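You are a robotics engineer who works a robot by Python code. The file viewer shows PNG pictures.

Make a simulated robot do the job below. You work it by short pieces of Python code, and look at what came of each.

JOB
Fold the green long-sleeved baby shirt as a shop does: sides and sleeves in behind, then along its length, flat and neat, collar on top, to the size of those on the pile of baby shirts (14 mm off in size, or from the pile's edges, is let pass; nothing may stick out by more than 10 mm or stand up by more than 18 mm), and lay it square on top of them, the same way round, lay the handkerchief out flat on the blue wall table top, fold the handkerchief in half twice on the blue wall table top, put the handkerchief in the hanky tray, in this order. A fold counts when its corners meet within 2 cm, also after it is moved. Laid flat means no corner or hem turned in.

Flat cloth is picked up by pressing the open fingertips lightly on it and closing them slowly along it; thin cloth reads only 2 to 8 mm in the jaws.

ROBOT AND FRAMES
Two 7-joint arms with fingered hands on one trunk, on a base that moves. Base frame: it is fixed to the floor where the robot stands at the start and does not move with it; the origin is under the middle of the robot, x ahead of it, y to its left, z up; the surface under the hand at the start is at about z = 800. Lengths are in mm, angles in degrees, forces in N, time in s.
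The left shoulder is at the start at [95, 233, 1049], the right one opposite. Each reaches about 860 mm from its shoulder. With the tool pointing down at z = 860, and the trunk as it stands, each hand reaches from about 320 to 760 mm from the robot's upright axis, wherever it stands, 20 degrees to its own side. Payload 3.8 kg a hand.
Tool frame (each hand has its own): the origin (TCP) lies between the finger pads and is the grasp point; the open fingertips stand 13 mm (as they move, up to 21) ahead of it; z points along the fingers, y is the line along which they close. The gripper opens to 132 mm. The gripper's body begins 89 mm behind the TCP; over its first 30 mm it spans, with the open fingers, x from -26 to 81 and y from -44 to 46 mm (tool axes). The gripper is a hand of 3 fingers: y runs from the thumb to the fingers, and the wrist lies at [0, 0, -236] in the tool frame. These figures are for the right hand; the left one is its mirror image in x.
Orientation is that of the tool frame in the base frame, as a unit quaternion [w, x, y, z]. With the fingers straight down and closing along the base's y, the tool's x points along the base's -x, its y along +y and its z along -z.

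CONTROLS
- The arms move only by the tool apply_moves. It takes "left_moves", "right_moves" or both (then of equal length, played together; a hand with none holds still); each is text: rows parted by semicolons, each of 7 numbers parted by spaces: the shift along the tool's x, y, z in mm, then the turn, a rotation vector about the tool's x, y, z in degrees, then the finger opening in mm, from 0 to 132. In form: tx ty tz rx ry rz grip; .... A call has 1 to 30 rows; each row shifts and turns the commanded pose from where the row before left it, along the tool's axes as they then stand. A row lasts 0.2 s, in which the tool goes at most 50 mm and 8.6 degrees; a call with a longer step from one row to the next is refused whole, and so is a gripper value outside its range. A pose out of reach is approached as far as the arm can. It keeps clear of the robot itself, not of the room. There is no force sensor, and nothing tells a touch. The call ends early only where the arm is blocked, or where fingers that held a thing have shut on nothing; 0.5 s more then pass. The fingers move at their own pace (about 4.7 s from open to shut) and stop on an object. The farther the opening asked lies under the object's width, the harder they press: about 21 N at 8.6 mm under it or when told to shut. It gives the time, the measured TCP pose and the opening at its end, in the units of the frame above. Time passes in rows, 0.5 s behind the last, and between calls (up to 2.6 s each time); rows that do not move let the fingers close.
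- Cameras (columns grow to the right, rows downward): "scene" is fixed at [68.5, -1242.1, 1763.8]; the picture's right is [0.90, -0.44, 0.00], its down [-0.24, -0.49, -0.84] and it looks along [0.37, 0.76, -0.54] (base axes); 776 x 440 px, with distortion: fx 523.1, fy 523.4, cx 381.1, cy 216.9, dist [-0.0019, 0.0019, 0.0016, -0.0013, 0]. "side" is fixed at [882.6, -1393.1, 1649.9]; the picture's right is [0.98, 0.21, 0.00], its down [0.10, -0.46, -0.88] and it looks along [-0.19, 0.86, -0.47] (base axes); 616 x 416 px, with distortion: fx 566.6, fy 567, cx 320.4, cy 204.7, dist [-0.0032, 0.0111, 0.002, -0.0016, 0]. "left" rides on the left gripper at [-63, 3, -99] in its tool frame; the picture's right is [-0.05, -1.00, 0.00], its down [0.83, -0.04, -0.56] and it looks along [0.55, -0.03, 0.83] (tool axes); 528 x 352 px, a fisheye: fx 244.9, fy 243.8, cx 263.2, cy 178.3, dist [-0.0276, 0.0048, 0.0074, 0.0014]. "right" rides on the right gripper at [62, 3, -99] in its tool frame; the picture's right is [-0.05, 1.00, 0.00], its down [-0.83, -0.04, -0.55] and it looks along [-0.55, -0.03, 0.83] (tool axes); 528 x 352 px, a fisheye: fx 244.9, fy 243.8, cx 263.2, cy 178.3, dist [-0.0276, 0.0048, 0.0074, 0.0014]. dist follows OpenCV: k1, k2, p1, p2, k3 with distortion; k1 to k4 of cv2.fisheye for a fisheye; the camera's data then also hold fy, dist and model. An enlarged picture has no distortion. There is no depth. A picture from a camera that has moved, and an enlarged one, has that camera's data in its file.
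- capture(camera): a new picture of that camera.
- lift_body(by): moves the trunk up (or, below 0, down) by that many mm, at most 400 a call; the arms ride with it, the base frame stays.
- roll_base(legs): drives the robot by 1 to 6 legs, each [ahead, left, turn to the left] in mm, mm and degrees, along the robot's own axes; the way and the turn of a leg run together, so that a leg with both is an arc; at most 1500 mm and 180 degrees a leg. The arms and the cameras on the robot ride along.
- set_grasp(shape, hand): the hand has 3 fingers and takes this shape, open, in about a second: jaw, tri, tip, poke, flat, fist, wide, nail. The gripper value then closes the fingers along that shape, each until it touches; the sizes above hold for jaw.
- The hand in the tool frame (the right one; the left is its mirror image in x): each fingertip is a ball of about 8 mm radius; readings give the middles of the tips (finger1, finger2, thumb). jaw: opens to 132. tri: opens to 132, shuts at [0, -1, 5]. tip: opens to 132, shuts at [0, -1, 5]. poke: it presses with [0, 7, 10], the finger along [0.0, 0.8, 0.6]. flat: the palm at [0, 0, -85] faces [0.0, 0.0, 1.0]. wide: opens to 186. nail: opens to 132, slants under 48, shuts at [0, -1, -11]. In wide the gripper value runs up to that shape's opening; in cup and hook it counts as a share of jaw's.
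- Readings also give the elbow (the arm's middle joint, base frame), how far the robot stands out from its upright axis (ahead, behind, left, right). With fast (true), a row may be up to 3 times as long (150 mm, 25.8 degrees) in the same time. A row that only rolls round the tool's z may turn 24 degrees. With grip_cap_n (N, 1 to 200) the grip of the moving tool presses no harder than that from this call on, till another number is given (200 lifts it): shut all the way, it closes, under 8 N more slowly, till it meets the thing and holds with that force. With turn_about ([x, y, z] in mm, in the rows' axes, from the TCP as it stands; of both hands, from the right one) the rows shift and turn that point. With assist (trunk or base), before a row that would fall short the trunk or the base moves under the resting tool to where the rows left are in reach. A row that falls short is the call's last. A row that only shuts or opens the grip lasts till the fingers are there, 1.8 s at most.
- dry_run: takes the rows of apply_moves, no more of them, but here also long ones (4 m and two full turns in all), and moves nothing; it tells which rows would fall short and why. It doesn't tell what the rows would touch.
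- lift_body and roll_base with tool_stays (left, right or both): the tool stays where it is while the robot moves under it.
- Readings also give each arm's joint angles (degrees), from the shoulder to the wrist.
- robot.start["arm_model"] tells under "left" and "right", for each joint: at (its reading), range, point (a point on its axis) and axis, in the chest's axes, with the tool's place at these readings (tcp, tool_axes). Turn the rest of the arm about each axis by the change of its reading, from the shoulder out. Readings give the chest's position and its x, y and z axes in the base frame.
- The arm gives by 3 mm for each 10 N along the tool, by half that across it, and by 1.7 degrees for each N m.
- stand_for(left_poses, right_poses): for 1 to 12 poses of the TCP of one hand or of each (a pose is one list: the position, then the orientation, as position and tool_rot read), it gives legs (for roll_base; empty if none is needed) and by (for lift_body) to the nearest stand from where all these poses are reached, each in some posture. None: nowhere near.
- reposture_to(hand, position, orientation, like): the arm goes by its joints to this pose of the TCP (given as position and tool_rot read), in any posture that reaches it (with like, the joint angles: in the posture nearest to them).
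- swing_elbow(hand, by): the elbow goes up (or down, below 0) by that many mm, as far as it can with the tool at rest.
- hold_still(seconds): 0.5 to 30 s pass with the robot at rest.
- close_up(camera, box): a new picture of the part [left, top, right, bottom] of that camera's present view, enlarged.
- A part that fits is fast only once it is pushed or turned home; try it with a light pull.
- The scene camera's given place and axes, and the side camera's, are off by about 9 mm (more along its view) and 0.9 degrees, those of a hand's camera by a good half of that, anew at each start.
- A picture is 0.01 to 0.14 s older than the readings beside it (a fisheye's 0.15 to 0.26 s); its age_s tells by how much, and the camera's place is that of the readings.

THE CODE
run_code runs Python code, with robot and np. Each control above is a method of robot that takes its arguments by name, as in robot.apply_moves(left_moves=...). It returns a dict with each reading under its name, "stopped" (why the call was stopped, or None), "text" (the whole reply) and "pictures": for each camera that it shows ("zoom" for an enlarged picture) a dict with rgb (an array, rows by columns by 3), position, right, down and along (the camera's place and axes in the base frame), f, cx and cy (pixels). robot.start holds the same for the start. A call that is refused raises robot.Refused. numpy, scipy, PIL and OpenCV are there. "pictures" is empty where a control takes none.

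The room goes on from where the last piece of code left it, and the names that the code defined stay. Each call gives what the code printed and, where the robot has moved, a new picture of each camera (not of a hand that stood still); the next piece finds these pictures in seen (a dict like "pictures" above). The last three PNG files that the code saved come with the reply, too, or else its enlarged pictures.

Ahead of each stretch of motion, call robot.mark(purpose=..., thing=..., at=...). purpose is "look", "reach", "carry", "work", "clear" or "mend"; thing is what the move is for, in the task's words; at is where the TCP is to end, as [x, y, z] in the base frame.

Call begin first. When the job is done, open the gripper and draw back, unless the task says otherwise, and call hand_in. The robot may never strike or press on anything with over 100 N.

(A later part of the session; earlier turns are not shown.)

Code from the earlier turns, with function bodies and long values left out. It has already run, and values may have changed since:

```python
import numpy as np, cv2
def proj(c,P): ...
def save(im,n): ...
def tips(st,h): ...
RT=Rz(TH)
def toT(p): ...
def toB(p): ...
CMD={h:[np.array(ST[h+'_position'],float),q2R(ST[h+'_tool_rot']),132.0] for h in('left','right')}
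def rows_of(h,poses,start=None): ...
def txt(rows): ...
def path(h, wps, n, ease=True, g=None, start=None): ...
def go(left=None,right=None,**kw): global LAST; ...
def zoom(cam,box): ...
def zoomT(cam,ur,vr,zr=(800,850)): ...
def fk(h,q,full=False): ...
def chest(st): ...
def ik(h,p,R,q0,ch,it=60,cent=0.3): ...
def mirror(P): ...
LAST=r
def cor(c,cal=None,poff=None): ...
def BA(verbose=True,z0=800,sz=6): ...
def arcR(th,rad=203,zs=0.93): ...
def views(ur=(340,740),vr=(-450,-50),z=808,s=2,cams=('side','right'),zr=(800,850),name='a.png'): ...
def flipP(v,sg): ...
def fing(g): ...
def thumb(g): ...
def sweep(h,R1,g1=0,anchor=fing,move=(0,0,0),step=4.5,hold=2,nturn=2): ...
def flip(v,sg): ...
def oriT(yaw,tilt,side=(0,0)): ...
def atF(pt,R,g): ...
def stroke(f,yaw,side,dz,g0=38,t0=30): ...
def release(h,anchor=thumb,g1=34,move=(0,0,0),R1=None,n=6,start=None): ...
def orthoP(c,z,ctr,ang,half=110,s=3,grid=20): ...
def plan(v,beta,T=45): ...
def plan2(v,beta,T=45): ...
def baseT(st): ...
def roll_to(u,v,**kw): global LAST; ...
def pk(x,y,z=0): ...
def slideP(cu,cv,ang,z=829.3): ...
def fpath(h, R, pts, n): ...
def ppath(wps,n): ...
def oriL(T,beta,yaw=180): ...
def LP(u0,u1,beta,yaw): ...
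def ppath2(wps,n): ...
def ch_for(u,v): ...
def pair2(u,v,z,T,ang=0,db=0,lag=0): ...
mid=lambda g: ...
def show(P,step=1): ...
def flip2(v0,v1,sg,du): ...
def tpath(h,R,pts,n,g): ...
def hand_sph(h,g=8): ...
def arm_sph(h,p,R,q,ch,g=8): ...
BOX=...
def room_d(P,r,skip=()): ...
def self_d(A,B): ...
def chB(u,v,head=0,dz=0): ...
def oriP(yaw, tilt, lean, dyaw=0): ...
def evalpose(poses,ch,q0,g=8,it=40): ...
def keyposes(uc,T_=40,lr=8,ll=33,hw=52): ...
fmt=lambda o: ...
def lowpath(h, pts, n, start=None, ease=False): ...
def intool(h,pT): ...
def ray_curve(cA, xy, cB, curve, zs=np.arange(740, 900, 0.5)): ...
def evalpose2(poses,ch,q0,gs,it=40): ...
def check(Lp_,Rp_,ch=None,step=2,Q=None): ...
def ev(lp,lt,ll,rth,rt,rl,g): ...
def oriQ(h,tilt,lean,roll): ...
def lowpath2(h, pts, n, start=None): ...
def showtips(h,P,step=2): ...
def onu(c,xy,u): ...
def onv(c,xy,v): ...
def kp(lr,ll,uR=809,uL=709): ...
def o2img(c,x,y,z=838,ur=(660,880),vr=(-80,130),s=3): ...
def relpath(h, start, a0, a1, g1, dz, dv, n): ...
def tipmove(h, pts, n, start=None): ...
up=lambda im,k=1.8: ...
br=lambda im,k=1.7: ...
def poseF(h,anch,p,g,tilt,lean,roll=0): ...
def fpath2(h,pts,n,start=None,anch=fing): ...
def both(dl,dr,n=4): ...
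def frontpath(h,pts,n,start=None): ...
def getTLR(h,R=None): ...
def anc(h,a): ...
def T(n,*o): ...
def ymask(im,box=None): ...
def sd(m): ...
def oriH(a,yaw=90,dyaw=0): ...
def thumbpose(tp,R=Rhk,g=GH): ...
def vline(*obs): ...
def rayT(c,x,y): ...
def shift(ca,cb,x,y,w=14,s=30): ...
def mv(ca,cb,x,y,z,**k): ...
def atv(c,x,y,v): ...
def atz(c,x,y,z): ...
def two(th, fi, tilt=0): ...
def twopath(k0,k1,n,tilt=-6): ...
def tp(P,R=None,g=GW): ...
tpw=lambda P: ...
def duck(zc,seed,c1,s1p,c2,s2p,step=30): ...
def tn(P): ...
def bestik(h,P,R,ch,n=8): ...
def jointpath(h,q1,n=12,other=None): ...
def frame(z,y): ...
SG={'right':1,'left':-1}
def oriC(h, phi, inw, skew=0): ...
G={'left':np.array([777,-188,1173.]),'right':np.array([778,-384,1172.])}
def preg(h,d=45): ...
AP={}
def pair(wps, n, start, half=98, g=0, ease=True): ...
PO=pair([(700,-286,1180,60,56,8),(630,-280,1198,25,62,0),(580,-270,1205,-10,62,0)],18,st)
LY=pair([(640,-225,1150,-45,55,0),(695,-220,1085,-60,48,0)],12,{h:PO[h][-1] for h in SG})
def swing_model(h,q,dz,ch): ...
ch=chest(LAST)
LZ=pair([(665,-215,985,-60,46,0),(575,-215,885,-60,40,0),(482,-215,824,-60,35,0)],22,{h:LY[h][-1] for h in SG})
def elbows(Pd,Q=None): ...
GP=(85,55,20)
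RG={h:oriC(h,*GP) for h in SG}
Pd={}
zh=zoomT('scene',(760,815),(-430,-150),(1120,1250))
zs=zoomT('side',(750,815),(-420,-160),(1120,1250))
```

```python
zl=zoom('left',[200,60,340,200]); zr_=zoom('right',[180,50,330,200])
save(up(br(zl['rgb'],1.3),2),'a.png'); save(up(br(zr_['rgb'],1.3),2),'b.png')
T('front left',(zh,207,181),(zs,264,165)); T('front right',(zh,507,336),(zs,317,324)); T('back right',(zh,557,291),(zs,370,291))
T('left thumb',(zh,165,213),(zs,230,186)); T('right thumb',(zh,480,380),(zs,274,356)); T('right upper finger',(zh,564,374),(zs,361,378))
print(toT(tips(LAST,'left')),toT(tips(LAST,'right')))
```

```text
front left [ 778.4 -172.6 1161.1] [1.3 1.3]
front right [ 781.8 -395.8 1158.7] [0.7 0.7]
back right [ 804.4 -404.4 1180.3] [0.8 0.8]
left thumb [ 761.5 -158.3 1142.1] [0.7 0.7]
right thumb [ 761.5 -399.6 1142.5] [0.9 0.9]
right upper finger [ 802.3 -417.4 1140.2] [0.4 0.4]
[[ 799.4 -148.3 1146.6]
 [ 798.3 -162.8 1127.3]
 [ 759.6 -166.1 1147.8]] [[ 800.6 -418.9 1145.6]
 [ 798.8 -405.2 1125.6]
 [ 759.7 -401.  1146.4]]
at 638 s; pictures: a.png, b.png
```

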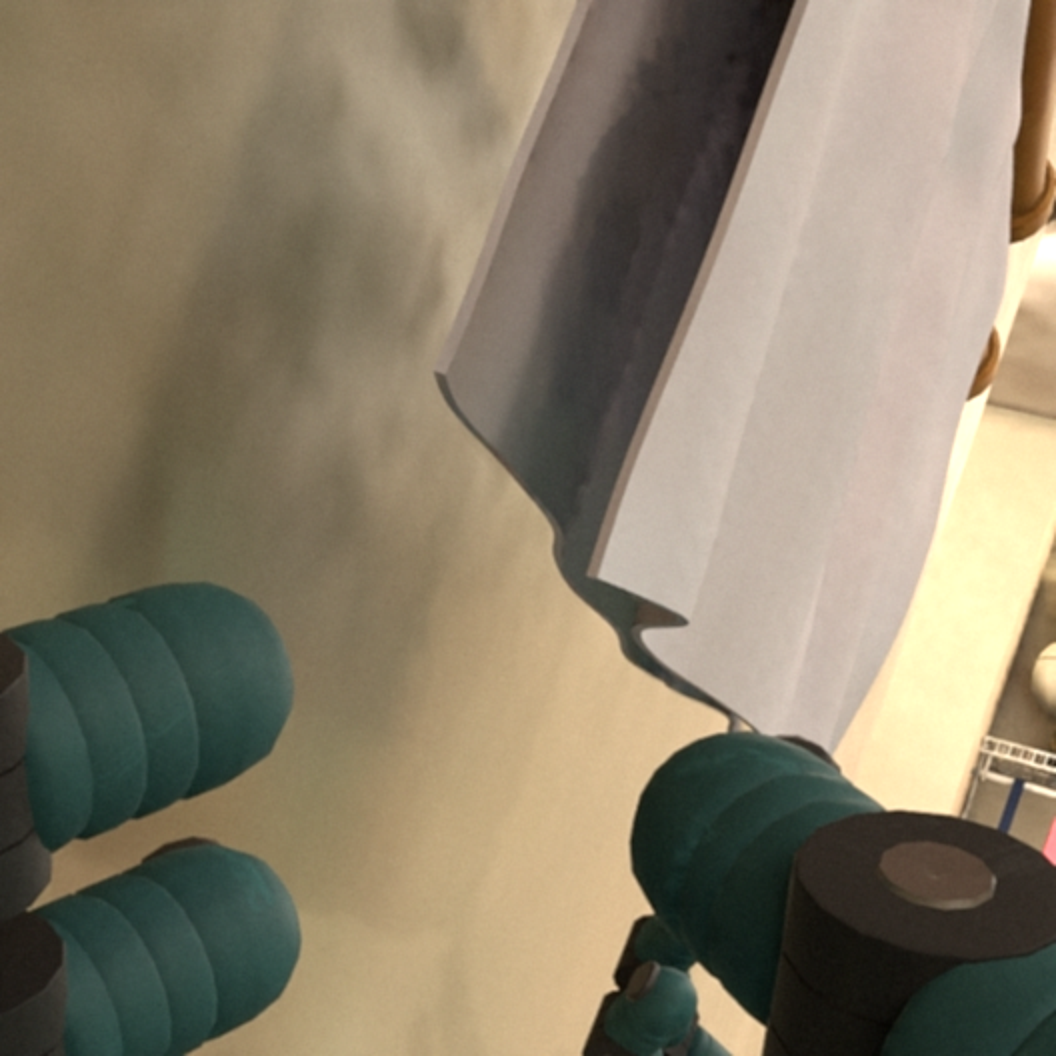

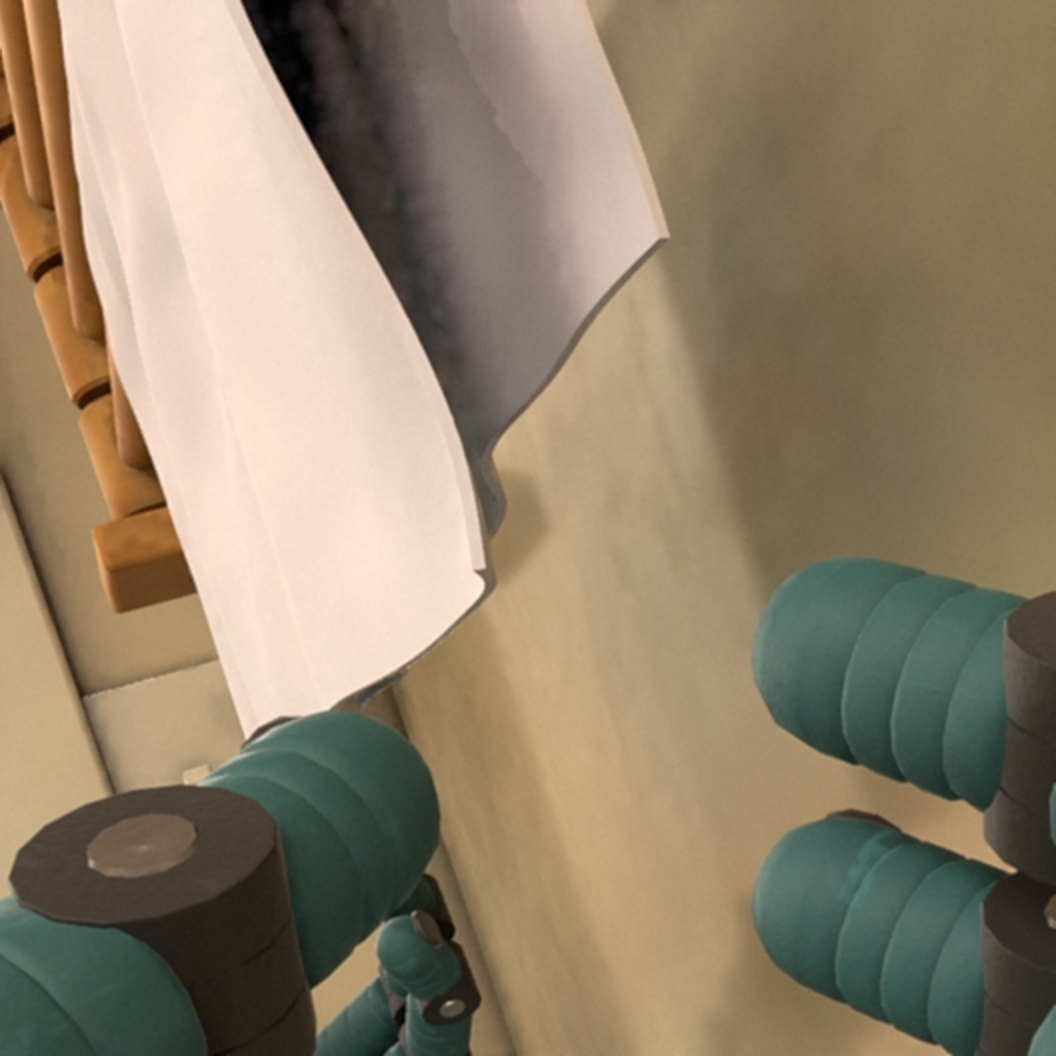

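```python
print('L front',[atv(zl,297,287.5,v) for v in(-173,-178)],'L back',[atv(zl,220,187,v) for v in(-175,-180,-185)])
print('L hem 25 in',atv(zl,330,305,-200),'R hem 25 in',atv(zr_,228,312,-372))
print('R front',[atv(zr_,240,285,v) for v in(-394,-398)],'R back',[atv(zr_,332.5,119,v) for v in(-402,-406)])
T('front left',(zh,207,181),(zs,264,165),(zl,297,287.5)); T('front right',(zh,507,336),(zs,317,324),(zr_,240,285))
for c,h in((zl,'left'),(zr_,'right')): print(h,np.round(proj(cor(c),tips(LAST,h))*2))
for c in(zh,zs): print(np.round(proj(cor(c),np.vstack([tips(LAST,'left'),tips(LAST,'right')]))*2).tolist())
```

```text
L front [array([ 780.4, -173. , 1166.5]), array([ 781.8, -178. , 1167.5])] L back [array([ 800.3, -175. , 1180.6]), array([ 802.4, -180. , 1182.1]), array([ 804.5, -185. , 1183.6])]
L hem 25 in [ 780.1 -200.  1170.3] R hem 25 in [ 782.4 -372.  1165. ]
R front [array([ 781., -394., 1165.]), array([ 779.9, -398. , 1164.2])] R back [array([ 804.9, -402. , 1187.3]), array([ 803. , -406. , 1185.6])]
front left [ 778.8 -172.3 1162.9] [0.5 3.1 3.6]
front right [ 779.5 -400.1 1161.9] [2.2 1.9 1.8]
left [[204. 679.]
 [217. 941.]
 [750. 850.]]
right [[849. 654.]
 [837. 911.]
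 [328. 826.]]
[[412.0, 369.0], [440.0, 451.0], [344.0, 421.0], [1131.0, 732.0], [1076.0, 784.0], [961.0, 747.0]]
[[590.0, 345.0], [586.0, 426.0], [459.0, 360.0], [718.0, 740.0], [695.0, 790.0], [541.0, 703.0]]
at 638 s; pictures: none, as the robot has not moved
```

```python
G={'left':np.array([778,-189,1176.]),'right':np.array([779.5,-390,1174.])}
Pd={h:path(h,[(G[h]+np.array([-7,-SG[h]*14,-16]),RG[h]),(G[h]+np.array([-5.5,0,0]),RG[h])],8,g=16) for h in SG}
for h in SG: Pd[h]+=[Pd[h][-1]]
go(left=Pd['left'],right=Pd['right'],grip_cap_n=14)
print(toT(tips(LAST,'left')),toT(tips(LAST,'right')))
zl=zoom('left',[190,80,340,230]); zr_=zoom('right',[190,70,340,220]); zs=zoomT('side',(750,815),(-420,-160),(1140,1250))
save(np.hstack([br(zl['rgb'],1.3),br(zr_['rgb'],1.3)]),'a.png'); save(up(br(zs['rgb'],1.2),2),'b.png')
zh=zoomT('scene',(760,815),(-430,-150),(1140,1250)); save(up(br(zh['rgb'],1.2),2),'c.png')
```

```text
t 639.4
left T [ 773.7 -186.6 1176.1] err [1.2 2.4 0.1] rot err 0.3 w 16.1 tips [[-11.8, 15.8, 5.1], [12.3, 16.4, 4.8], [-0.3, -16.7, 3.7]] tipz [1183.9 1164.  1182.9] q [90.3, 29.5, 0.3, 61.7, -53.2, 43.2, -145.7]
right T [ 774.7 -388.2 1173.8] err [ 0.7  1.8 -0.2] rot err 0.3 w 16.3 tips [[12.3, 15.7, 4.7], [-11.9, 16.4, 4.3], [0.0, -17.0, 3.4]] tipz [1181.9 1161.7 1180.2] q [93.0, 42.6, -16.3, 53.9, -24.2, 47.1, -157.3]
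[[ 791.  -179.3 1183.9]
 [ 789.8 -192.8 1164. ]
 [ 759.8 -194.  1182.9]] [[ 791.8 -395.9 1181.9]
 [ 790.5 -382.6 1161.7]
 [ 760.4 -380.8 1180.2]]
at 639 s; pictures: scene, right, left, side, a.png, b.png, c.png
```

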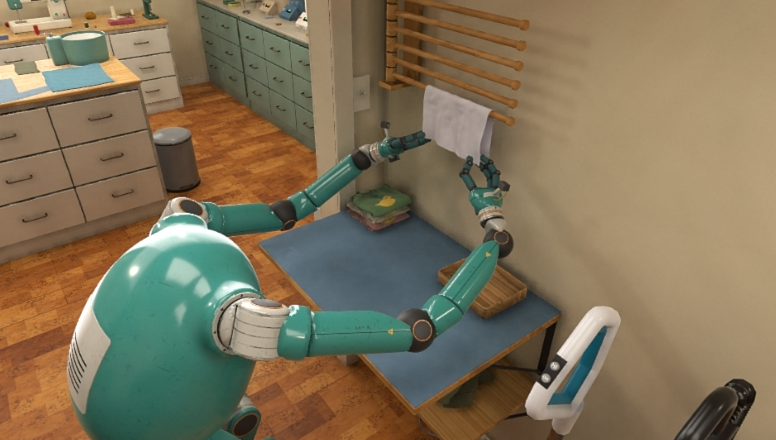

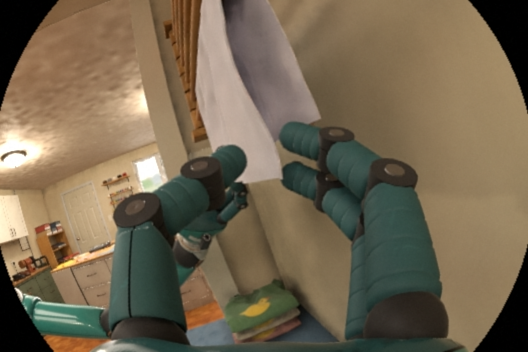

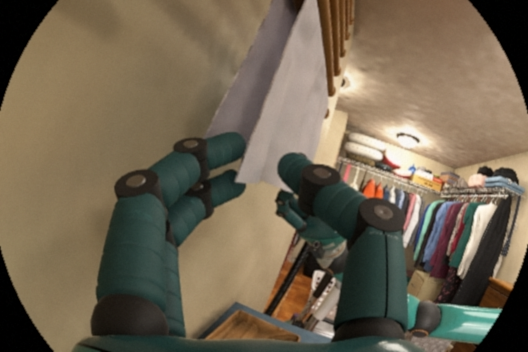

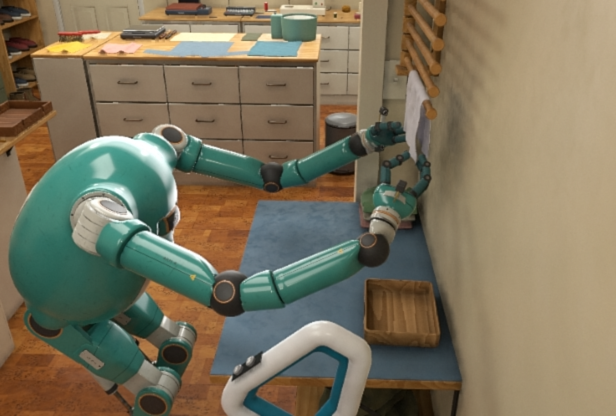

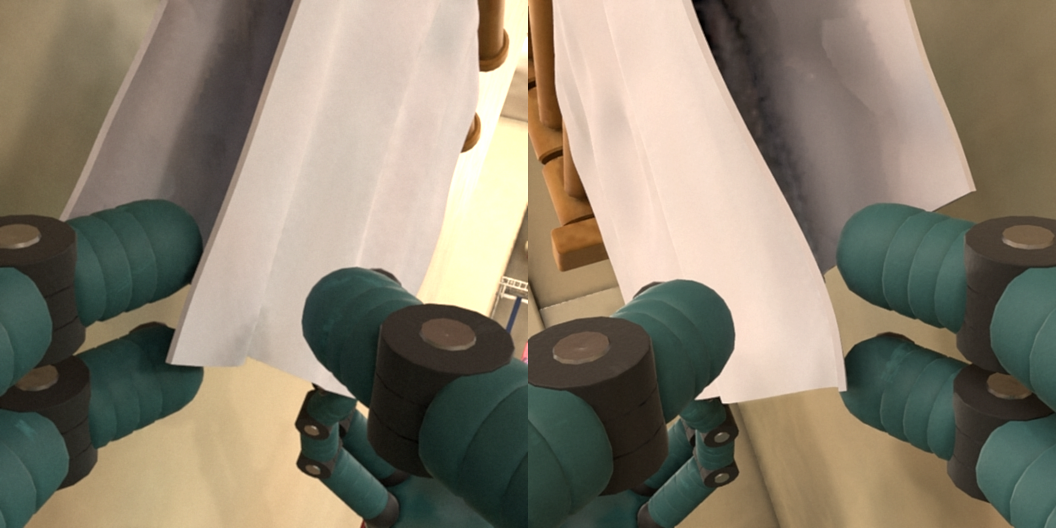

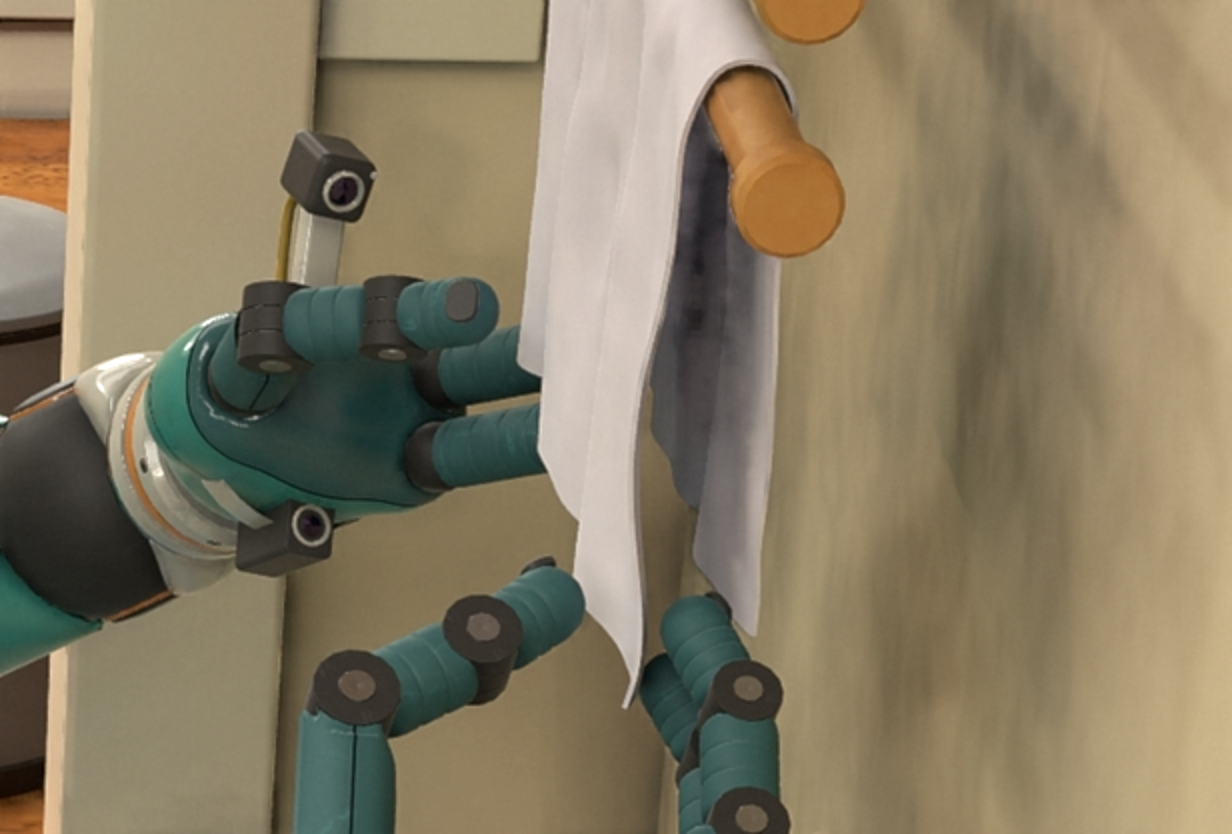

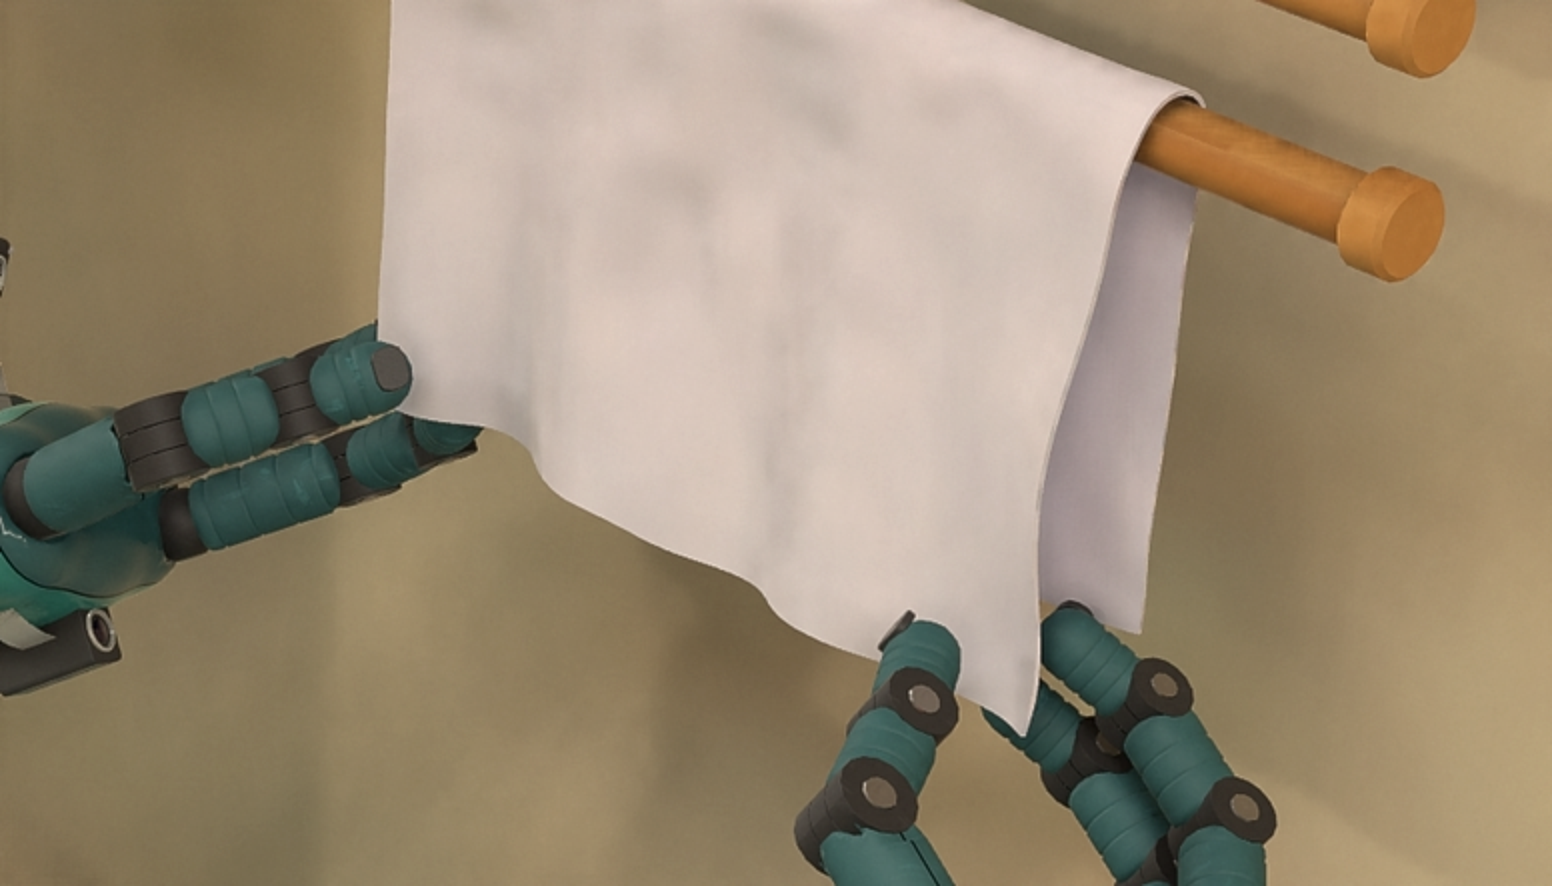

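```python
G={'left':np.array([776.5,-194,1180.]),'right':np.array([777.5,-386.5,1178.])}
Pd={h:path(h,[(G[h]+np.array([-3,0,0]),RG[h])],2,g=16,ease=False) for h in SG}
for h in SG:
    Pd[h]+=path(h,[(G[h],RG[h])],5,g=[12,8,4,0,0],start=Pd[h][-1],ease=False); Pd[h]+=[Pd[h][-1]]*3
go(left=Pd['left'],right=Pd['right'],grip_cap_n=14)
zl=zoom('left',[190,80,340,230]); zr_=zoom('right',[190,70,340,220])
save(np.hstack([br(zl['rgb'],1.3),br(zr_['rgb'],1.3)]),'a.png')
zh=zoomT('scene',(760,815),(-430,-150),(1140,1250)); save(up(br(zh['rgb'],1.2),2),'c.png')
```

```text
t 643.9
left T [ 777.3 -192.2 1179.5] err [ 0.8  1.8 -0.5] rot err 0.5 w 0.5 tips [[-11.2, 4.8, 3.8], [12.4, 5.1, 3.8], [0.1, -5.6, 2.0]] tipz [1189.2 1169.9 1182. ] q [91.6, 28.9, 0.1, 60.1, -53.3, 43.3, -146.3]
right T [ 777.9 -384.5 1177.6] err [ 0.4  2.  -0.4] rot err 0.3 w 0.0 tips [[11.5, 4.2, 6.0], [-11.6, 4.2, 6.2], [0.7, -5.6, 6.0]] tipz [1188.9 1170.1 1182.8] q [94.2, 42.1, -16.6, 52.4, -24.5, 47.4, -157.4]
at 644 s; pictures: scene, right, left, side, a.png, c.png
```

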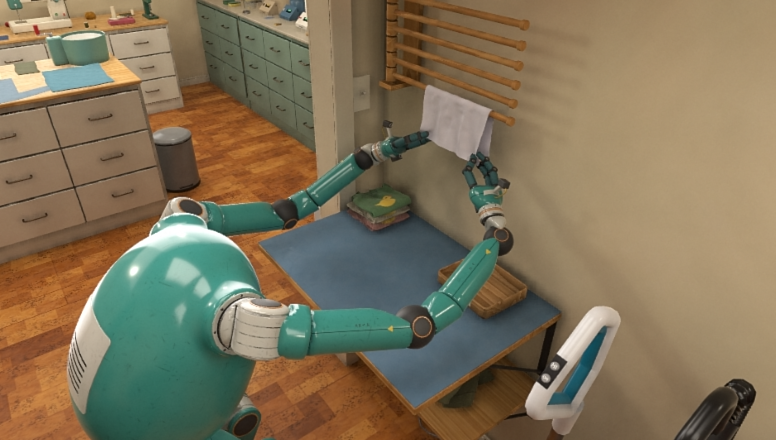

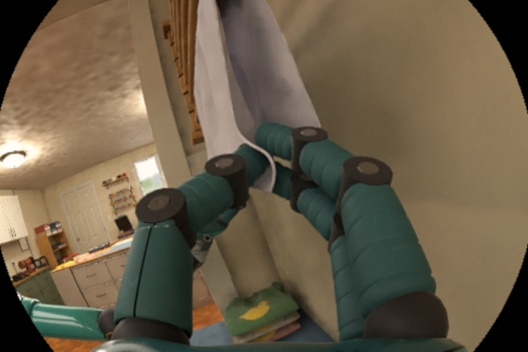

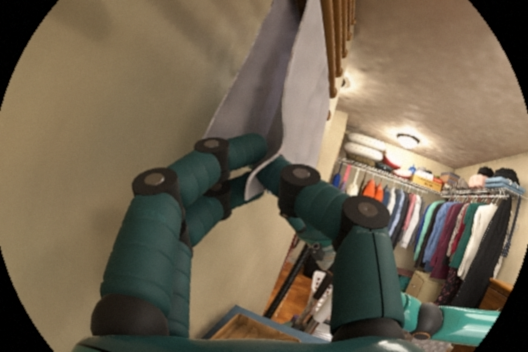

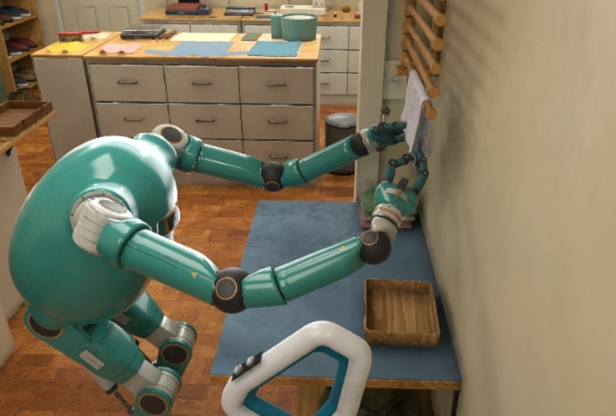

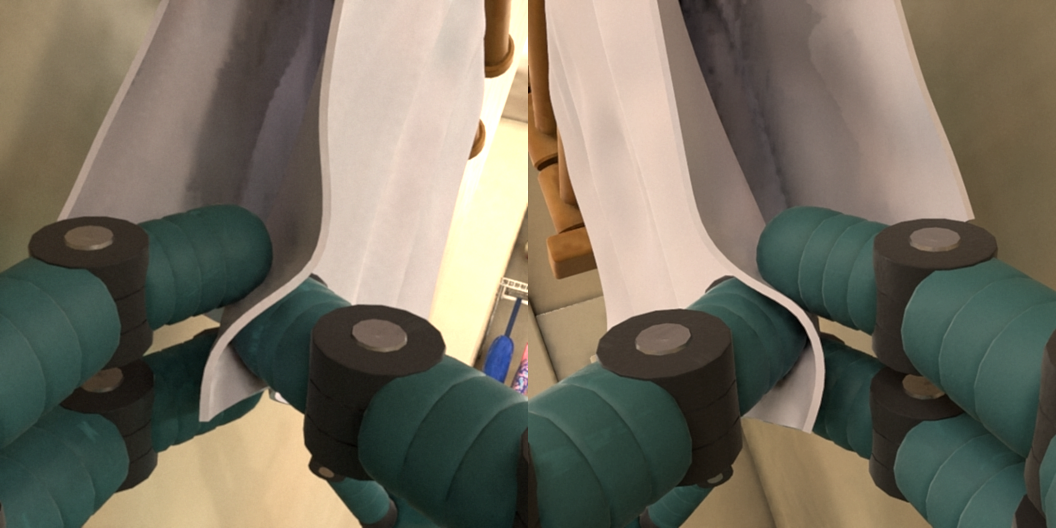

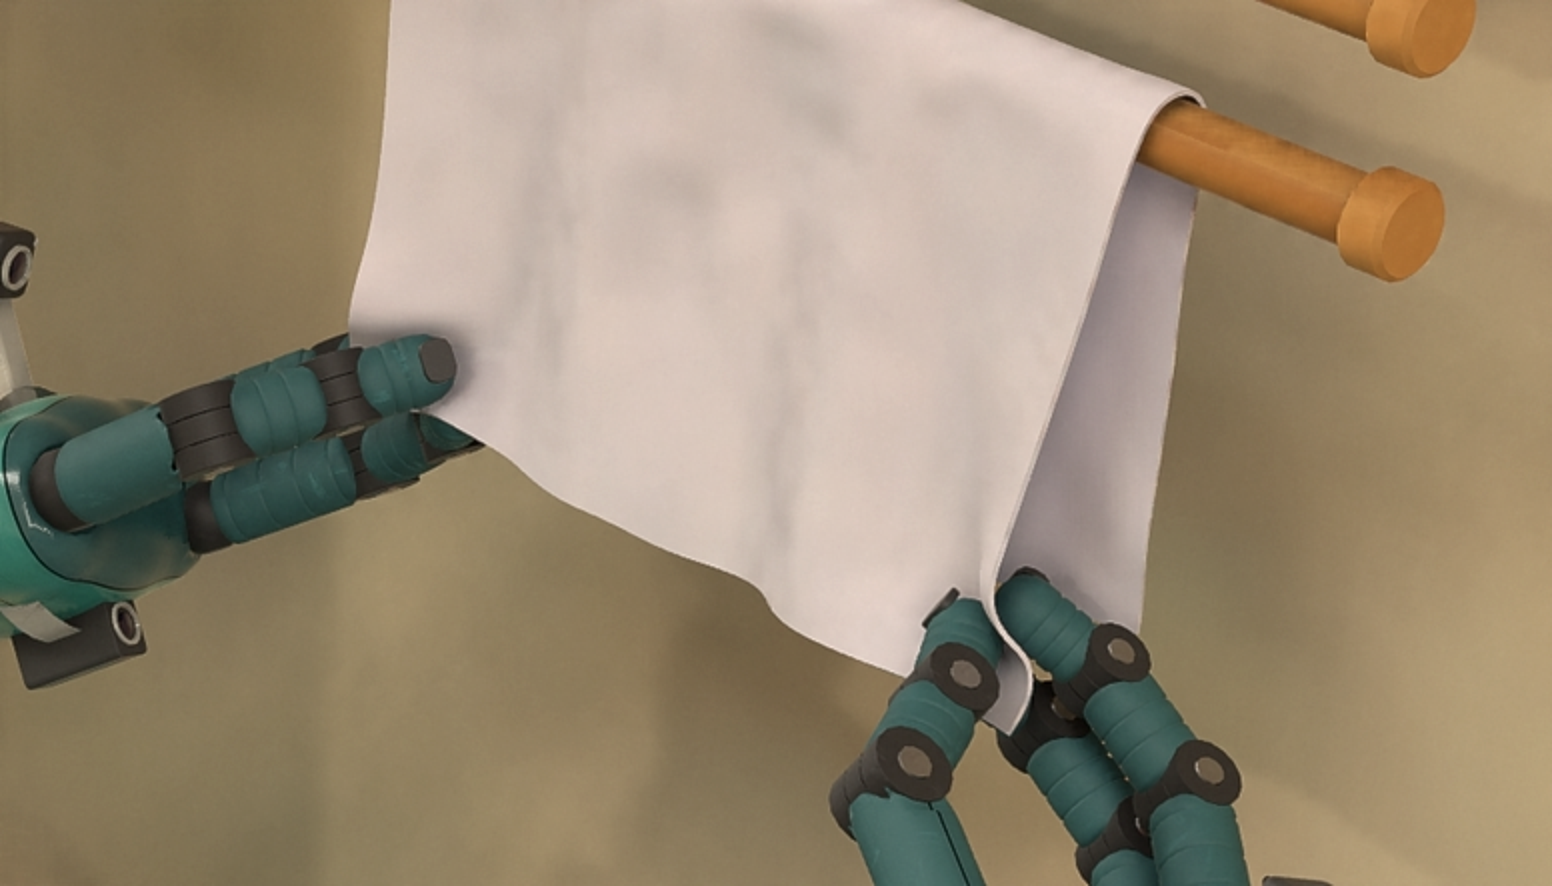

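```python
st={h:tuple(CMD[h]) for h in SG}
PO=pair([(715,-290,1188,62,58,10),(640,-284,1204,25,62,0),(585,-272,1210,-12,62,0)],22,st,half=97)
LY=pair([(650,-228,1160,-45,55,0),(715,-215,1100,-60,48,0)],14,{h:PO[h][-1] for h in SG},half=97.5)
o,Qx=elbows(PO); print(o); o,Qx=elbows(LY,Qx); print(o)
r=robot.dry_run(left_moves=txt(rows_of('left',PO['left'])),right_moves=txt(rows_of('right',PO['right']))); print(r['text'][:300])
if 'every row' in r['text'] and min(elbows(PO)[0][h][0] for h in SG)>25:
    robot.mark(purpose='carry',thing='handkerchief: off the rack and flat onto the blue table',at=[float(x) for x in toB((482,-312,824))])
    go(left=PO['left']+[PO['left'][-1]]*4,right=PO['right']+[PO['right'][-1]]*4,grip_cap_n=14)
    print(toT(LAST['left_elbow']),toT(LAST['right_elbow']))
```

```text
{'right': (89, 18, [115, 91, -55, 106, -36, 30, -22], [264, -758, 1126]), 'left': (57, 29, [105, 84, -39, 109, -62, 31, 2], [310, 241, 1097])}
{'right': (264, 38, [129, 59, -73, 64, -51, 60, 18], [387, -625, 1144]), 'left': (243, 35, [119, 66, -55, 65, -59, 70, 16], [384, 160, 1111])}
every row is in reach
left fingertips at the last pose, as now bent (base frame): [[619.0, -58.0, 1202.0], [600.0, -73.0, 1206.0], [610.0, -64.0, 1214.0]]
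right fingertips at the last pose, as now bent (base frame): [[655.0, -252.0, 1203.0], [633.0, -244.0, 1207.0], [646.0, -248.0, 1215.0]]
t 649.2
left T [ 586.2 -172.8 1209.2] err [ 1.2  2.2 -0.8] rot err 0.1 w 0.2 tips [[-11.2, 4.8, 3.8], [12.0, 4.1, 4.0], [0.1, -5.6, 2.0]] tipz [1202.1 1207.  1214.5] q [118.7, 89.5, -57.9, 109.5, -48.1, 25.2, -8.3]
right T [ 585.9 -367.1 1209.2] err [ 0.9  1.9 -0.8] rot err 0.3 w 0.0 tips [[11.5, 4.2, 6.0], [-12.1, 2.5, 7.0], [0.7, -5.6, 6.0]] tipz [1202.4 1208.3 1213.9] q [129.6, 93.1, -73.2, 106.3, -25.8, 26.9, -29.8]
[ 291.2  245.6 1128.2] [ 254.3 -755.5 1146. ]
at 649 s; pictures: scene, right, left, side
```

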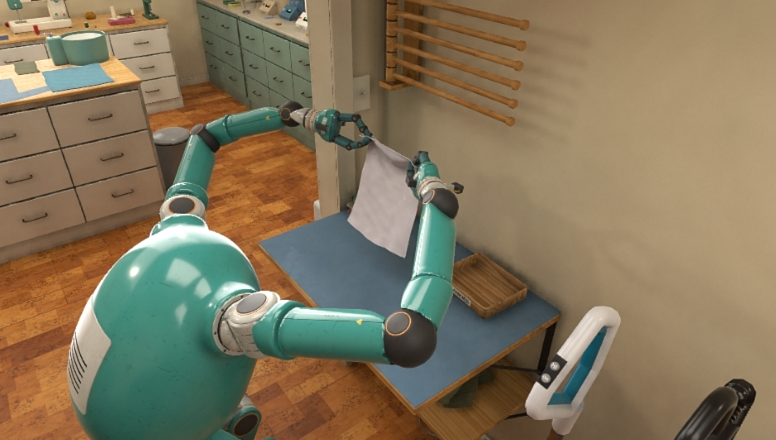

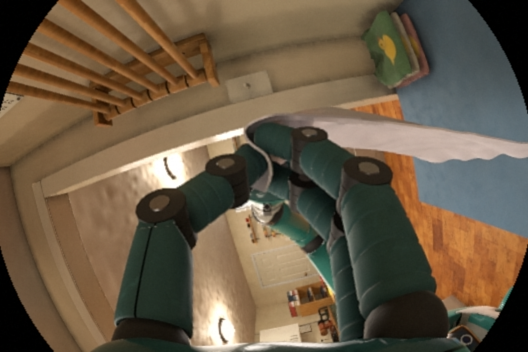

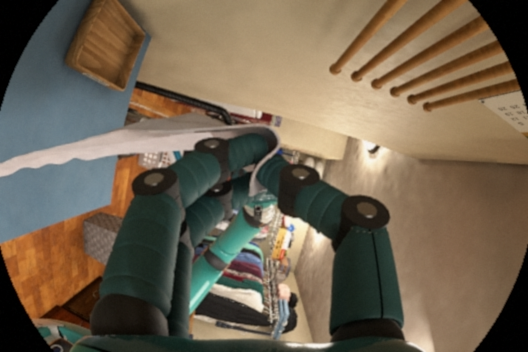

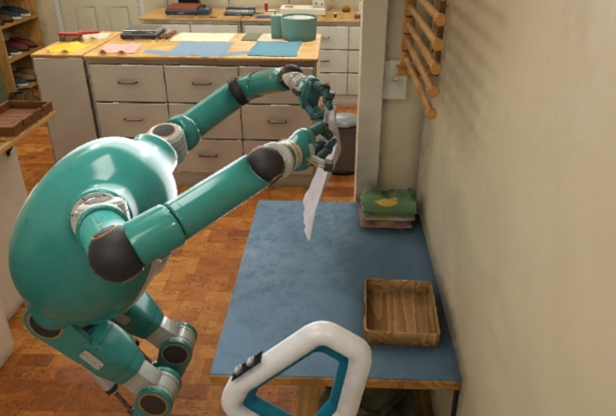

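```python
zh=zoomT('scene',(520,620),(-410,-130),(920,1230)); zs=zoomT('side',(520,620),(-410,-130),(920,1230))
save(up(br(zh['rgb'],1.1),2),'a.png'); save(up(br(zs['rgb'],1.1),2),'b.png')
```

```text
at 652 s; pictures: a.png, b.png
```

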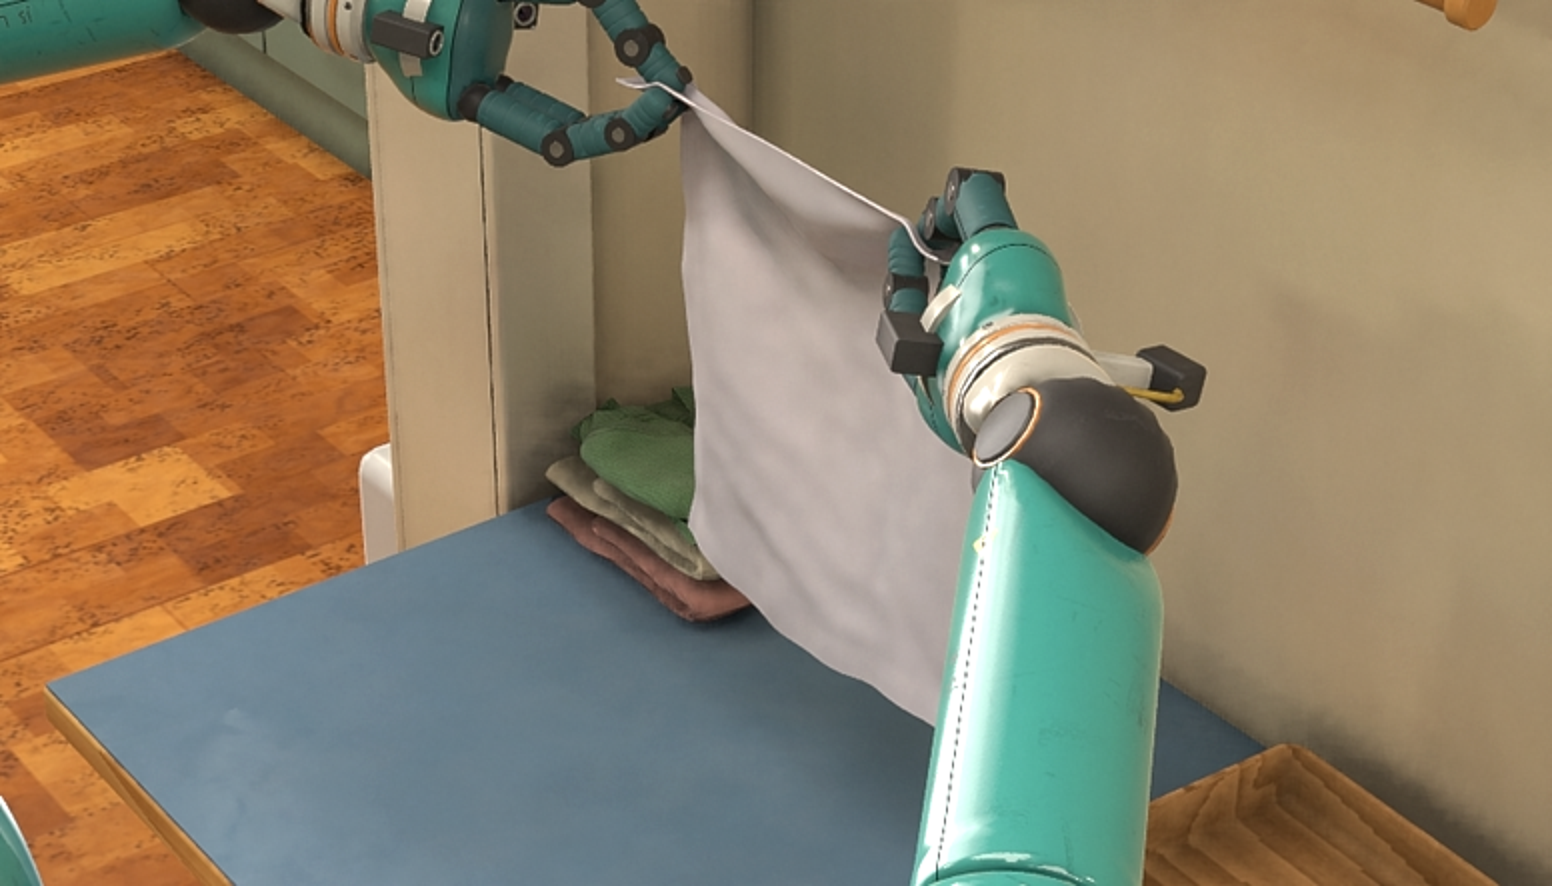

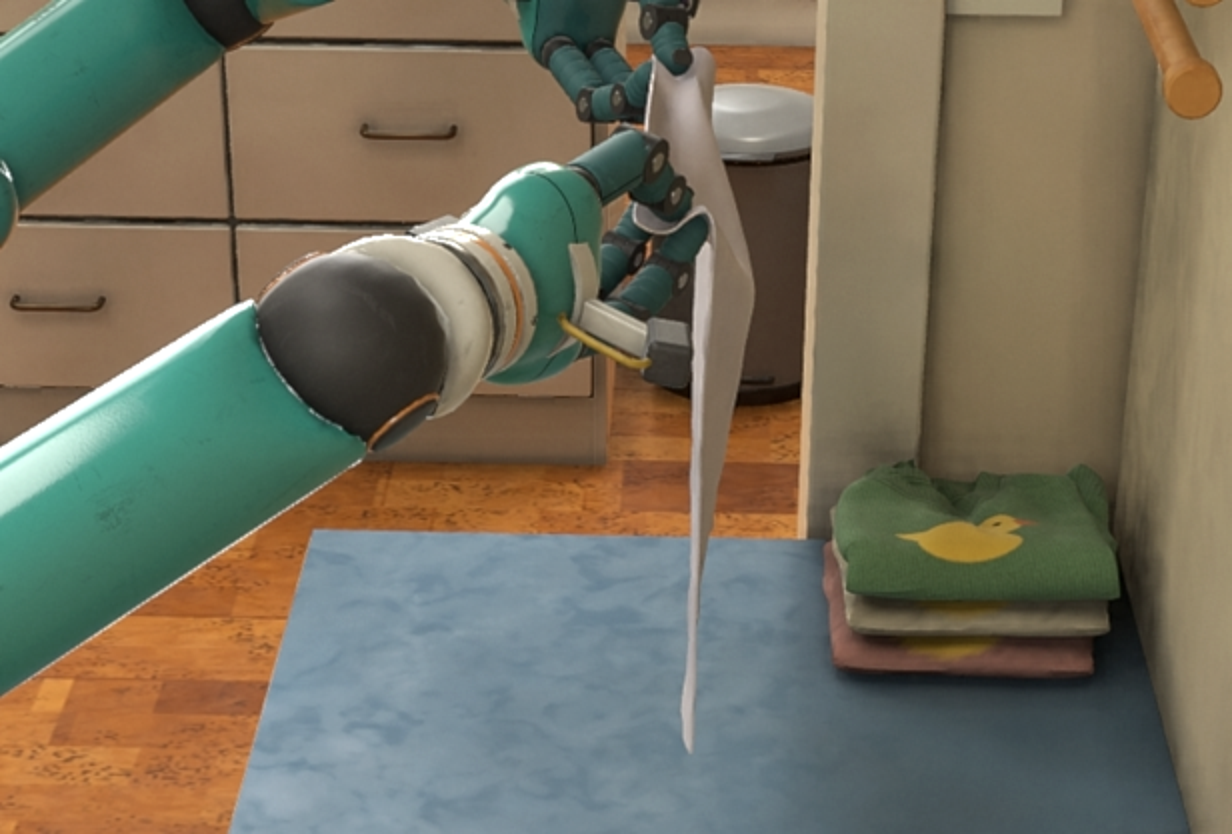

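```python
o,d=rayT(zh,345,263); print([np.round(o+d*(u-o[0])/d[0]) for u in(590,600,610)])
print([atv(zs,345,376,v) for v in(-380,-390,-400)])
st={h:tuple(CMD[h]) for h in SG}
LY=pair([(660,-232,1165,-45,55,0),(735,-215,1100,-60,48,0)],15,st,half=97.5)
LZ=pair([(705,-215,1052,-60,47,0),(630,-215,970,-60,44,0),(560,-215,895,-60,39,0),(500,-215,840,-60,35,0),(478,-215,827,-60,35,0)],26,{h:LY[h][-1] for h in SG},half=97.5)
Q=check(LY['left'],LY['right'],step=5); Q3=check(LZ['left'],LZ['right'],step=4,Q=dict(Q))
showtips('right',LZ['right'][-1:],1)
r=robot.dry_run(left_moves=txt(rows_of('left',LY['left']+LZ['left'][1::2])),right_moves=txt(rows_of('right',LY['right']+LZ['right'][1::2]))); print(r['text'][:400])
```

```text
[array([ 590., -187.,  975.]), array([ 600., -173.,  965.]), array([ 610., -159.,  954.])]
[array([ 604.9, -380. ,  946.4]), array([ 604.9, -390. ,  952.6]), array([ 605. , -400. ,  958.7])]
4 {'left': (0.0, 45, 'casing', 134), 'right': (0.0, 34, 'hanky', 133), 'self': 158} [124, 86, -62, 99, -48, 39, 3] [136, 85, -79, 97, -37, 35, -6]
9 {'left': (0.0, 43, 'casing', 63), 'right': (0.0, 32, 'hanky', 62), 'self': 157} [127, 76, -67, 78, -47, 57, 11] [138, 70, -83, 77, -40, 49, 9]
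14 {'left': (0.0, 43, 'casing', 27), 'right': (0.0, 35, 'hanky', 4), 'self': 156} [127, 65, -70, 57, -48, 68, 9] [135, 56, -83, 56, -41, 60, 10]
3 {'left': (0.0, 47, 'casing', 37), 'right': (0.0, 38, 'hanky', 44), 'self': 155} [123, 71, -70, 70, -50, 61, 13] [132, 62, -82, 69, -45, 53, 15]
7 {'left': (0.0, 53, 'casing', 68), 'right': (0.0, 42, 'hanky', 109), 'self': 155} [117, 79, -71, 88, -53, 52, 18] [128, 69, -84, 87, -52, 44, 23]
11 {'left': (0.0, 40, 'pile', 97), 'right': (0.0, 41, 'tray', 123), 'self': 155} [113, 86, -73, 104, -59, 43, 25] [127, 75, -88, 103, -63, 35, 34]
15 {'left': (0.0, 27, 'table', 92), 'right': (0.0, 28, 'table', 92), 'self': 154} [111, 90, -77, 117, -71, 35, 36] [127, 78, -93, 116, -81, 30, 52]
19 {'left': (0.0, 16, 'table', 45), 'right': (0.0, 17, 'table', 45), 'self': 154} [108, 94, -82, 128, -91, 31, 53] [123, 79, -95, 127, -106, 30, 76]
23 {'left': (0.0, 5, 'table', 7), 'right': (0.0, 7, 'table', 7), 'self': 154} [102, 96, -82, 139, -113, 31, 72] [113, 79, -89, 137, -126, 37, 92]
25 {'left': (0.0, 3, 'table', 1), 'right': (0.0, 5, 'table', 1), 'self': 154} [99, 96, -80, 141, -117, 31, 75] [107, 79, -84, 139, -128, 40, 92]
[ 473. -319.  811.] [ 466. -300.  823.] [ 491. -310.  831.] 8
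[ 473. -319.  811.] [ 466. -300.  823.] [ 491. -310.  831.] 8
every row is in reach
left fingertips at the last pose, as now bent (base frame): [[491.0, -19.0, 815.0], [489.0, -39.0, 827.0], [497.0, -26.0, 827.0]]
right fingertips at the last pose, as now bent (base frame): [[531.0, -224.0, 814.0], [522.0, -206.0, 826.0], [534.0, -214.0, 826.0]]
at 654 s; pictures: scene, side
```

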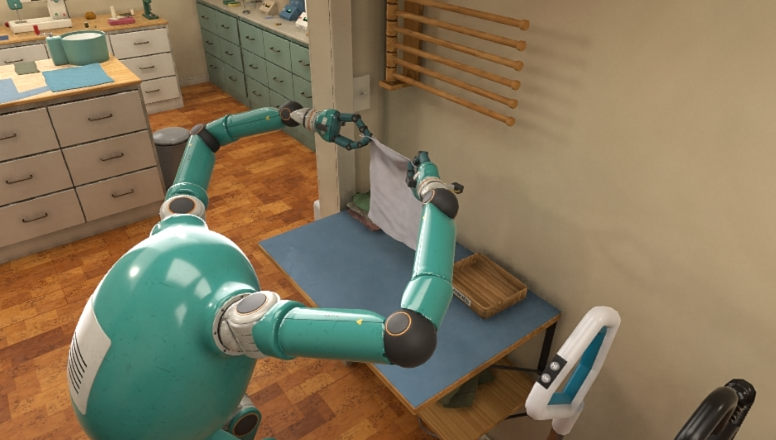

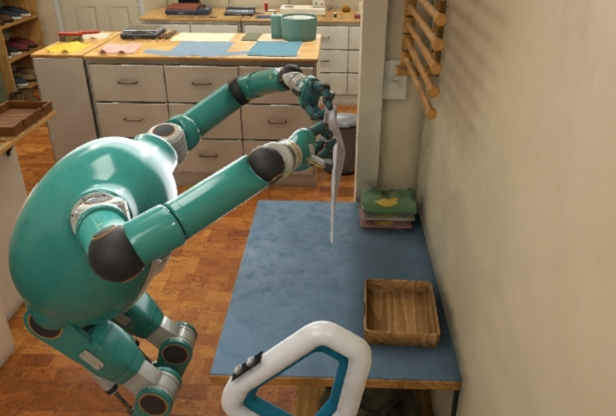

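```python
del BOX['hanky']
LY=pair([(660,-232,1160,-45,55,0),(742,-215,1082,-60,48,0)],16,st,half=97.5)
LZ=pair([(712,-215,1040,-61,47,0),(635,-215,960,-63,43,0),(562,-215,888,-65,38,0),(505,-215,840,-67,34,0),(484,-215,828,-68,33,0)],27,{h:LY[h][-1] for h in SG},half=97.5)
Q=check(LY['left'],LY['right'],step=8); Q3=check(LZ['left'],LZ['right'],step=9,Q=dict(Q))
showtips('right',LZ['right'][-1:],1)
go(left=LY['left']+[LY['left'][-1]]*2,right=LY['right']+[LY['right'][-1]]*2,grip_cap_n=14)
go(left=LZ['left'][:14],right=LZ['right'][:14],grip_cap_n=14)
zh=zoomT('scene',(560,780),(-350,-80),(800,960)); zs=zoomT('side',(560,780),(-350,-80),(800,960))
save(zh['rgb'],'a.png'); save(zs['rgb'],'b.png')
```

```text
7 {'left': (0.0, 44, 'casing', 95), 'right': (0.0, 31, 'rods', 126), 'self': 157} [126, 82, -65, 89, -46, 49, 8] [139, 77, -84, 88, -38, 42, 4]
15 {'left': (0.0, 44, 'casing', 26), 'right': (0.0, 35, 'rods', 86), 'self': 156} [126, 64, -72, 57, -47, 66, 7] [135, 56, -86, 55, -38, 58, 8]
8 {'left': (0.0, 52, 'casing', 69), 'right': (0.0, 39, 'tray', 137), 'self': 155} [118, 79, -74, 89, -53, 51, 19] [131, 69, -91, 88, -49, 41, 22]
17 {'left': (0.0, 27, 'table', 72), 'right': (0.0, 29, 'table', 72), 'self': 154} [114, 90, -82, 117, -71, 37, 39] [133, 76, -103, 115, -77, 28, 52]
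26 {'left': (0.0, 9, 'table', 3), 'right': (0.0, 11, 'table', 3), 'self': 153} [110, 94, -88, 135, -99, 35, 67] [127, 77, -103, 133, -112, 33, 89]
[ 477. -320.  813.] [ 472. -300.  826.] [ 497. -310.  830.] 8
[ 477. -320.  813.] [ 472. -300.  826.] [ 497. -310.  830.] 8
t 658.6
left T [ 742.7 -115.5 1080.6] err [ 0.7  2.  -1.4] rot err 0.4 w 0.0 tips [[-11.2, 4.8, 3.8], [12.2, 4.0, 3.8], [0.1, -5.6, 2.0]] tipz [1068.8 1084.3 1082.3] q [126.8, 64.5, -73.4, 56.1, -45.5, 66.2, 6.3]
right T [ 741.9 -310.9 1080.9] err [-0.1  1.6 -1.1] rot err 0.2 w 0.0 tips [[12.1, 3.3, 6.1], [-12.1, 2.5, 7.0], [0.7, -5.6, 6.0]] tipz [1067.9 1083.4 1079.7] q [138.7, 55.3, -95.8, 54.8, -29.6, 56.4, 4.0]
t 662.0
left T [ 615.7 -115.5  938.9] err [ 0.4  2.  -1. ] rot err 0.4 w 0.0 tips [[-11.2, 4.8, 3.8], [12.2, 4.0, 3.8], [0.1, -5.6, 2.0]] tipz [927.5 941.9 940.1] q [117.9, 86.2, -82.3, 105.4, -58.0, 40.7, 26.4]
right T [ 615.5 -311.   939.2] err [ 0.2  1.5 -0.7] rot err 0.1 w 0.0 tips [[12.1, 3.3, 6.1], [-12.1, 2.5, 7.0], [0.7, -5.6, 6.0]] tipz [926.4 940.6 937.3] q [144.5, 71.5, -114.6, 103.9, -45.6, 25.7, 25.0]
at 662 s; pictures: scene, right, left, side, a.png, b.png
```

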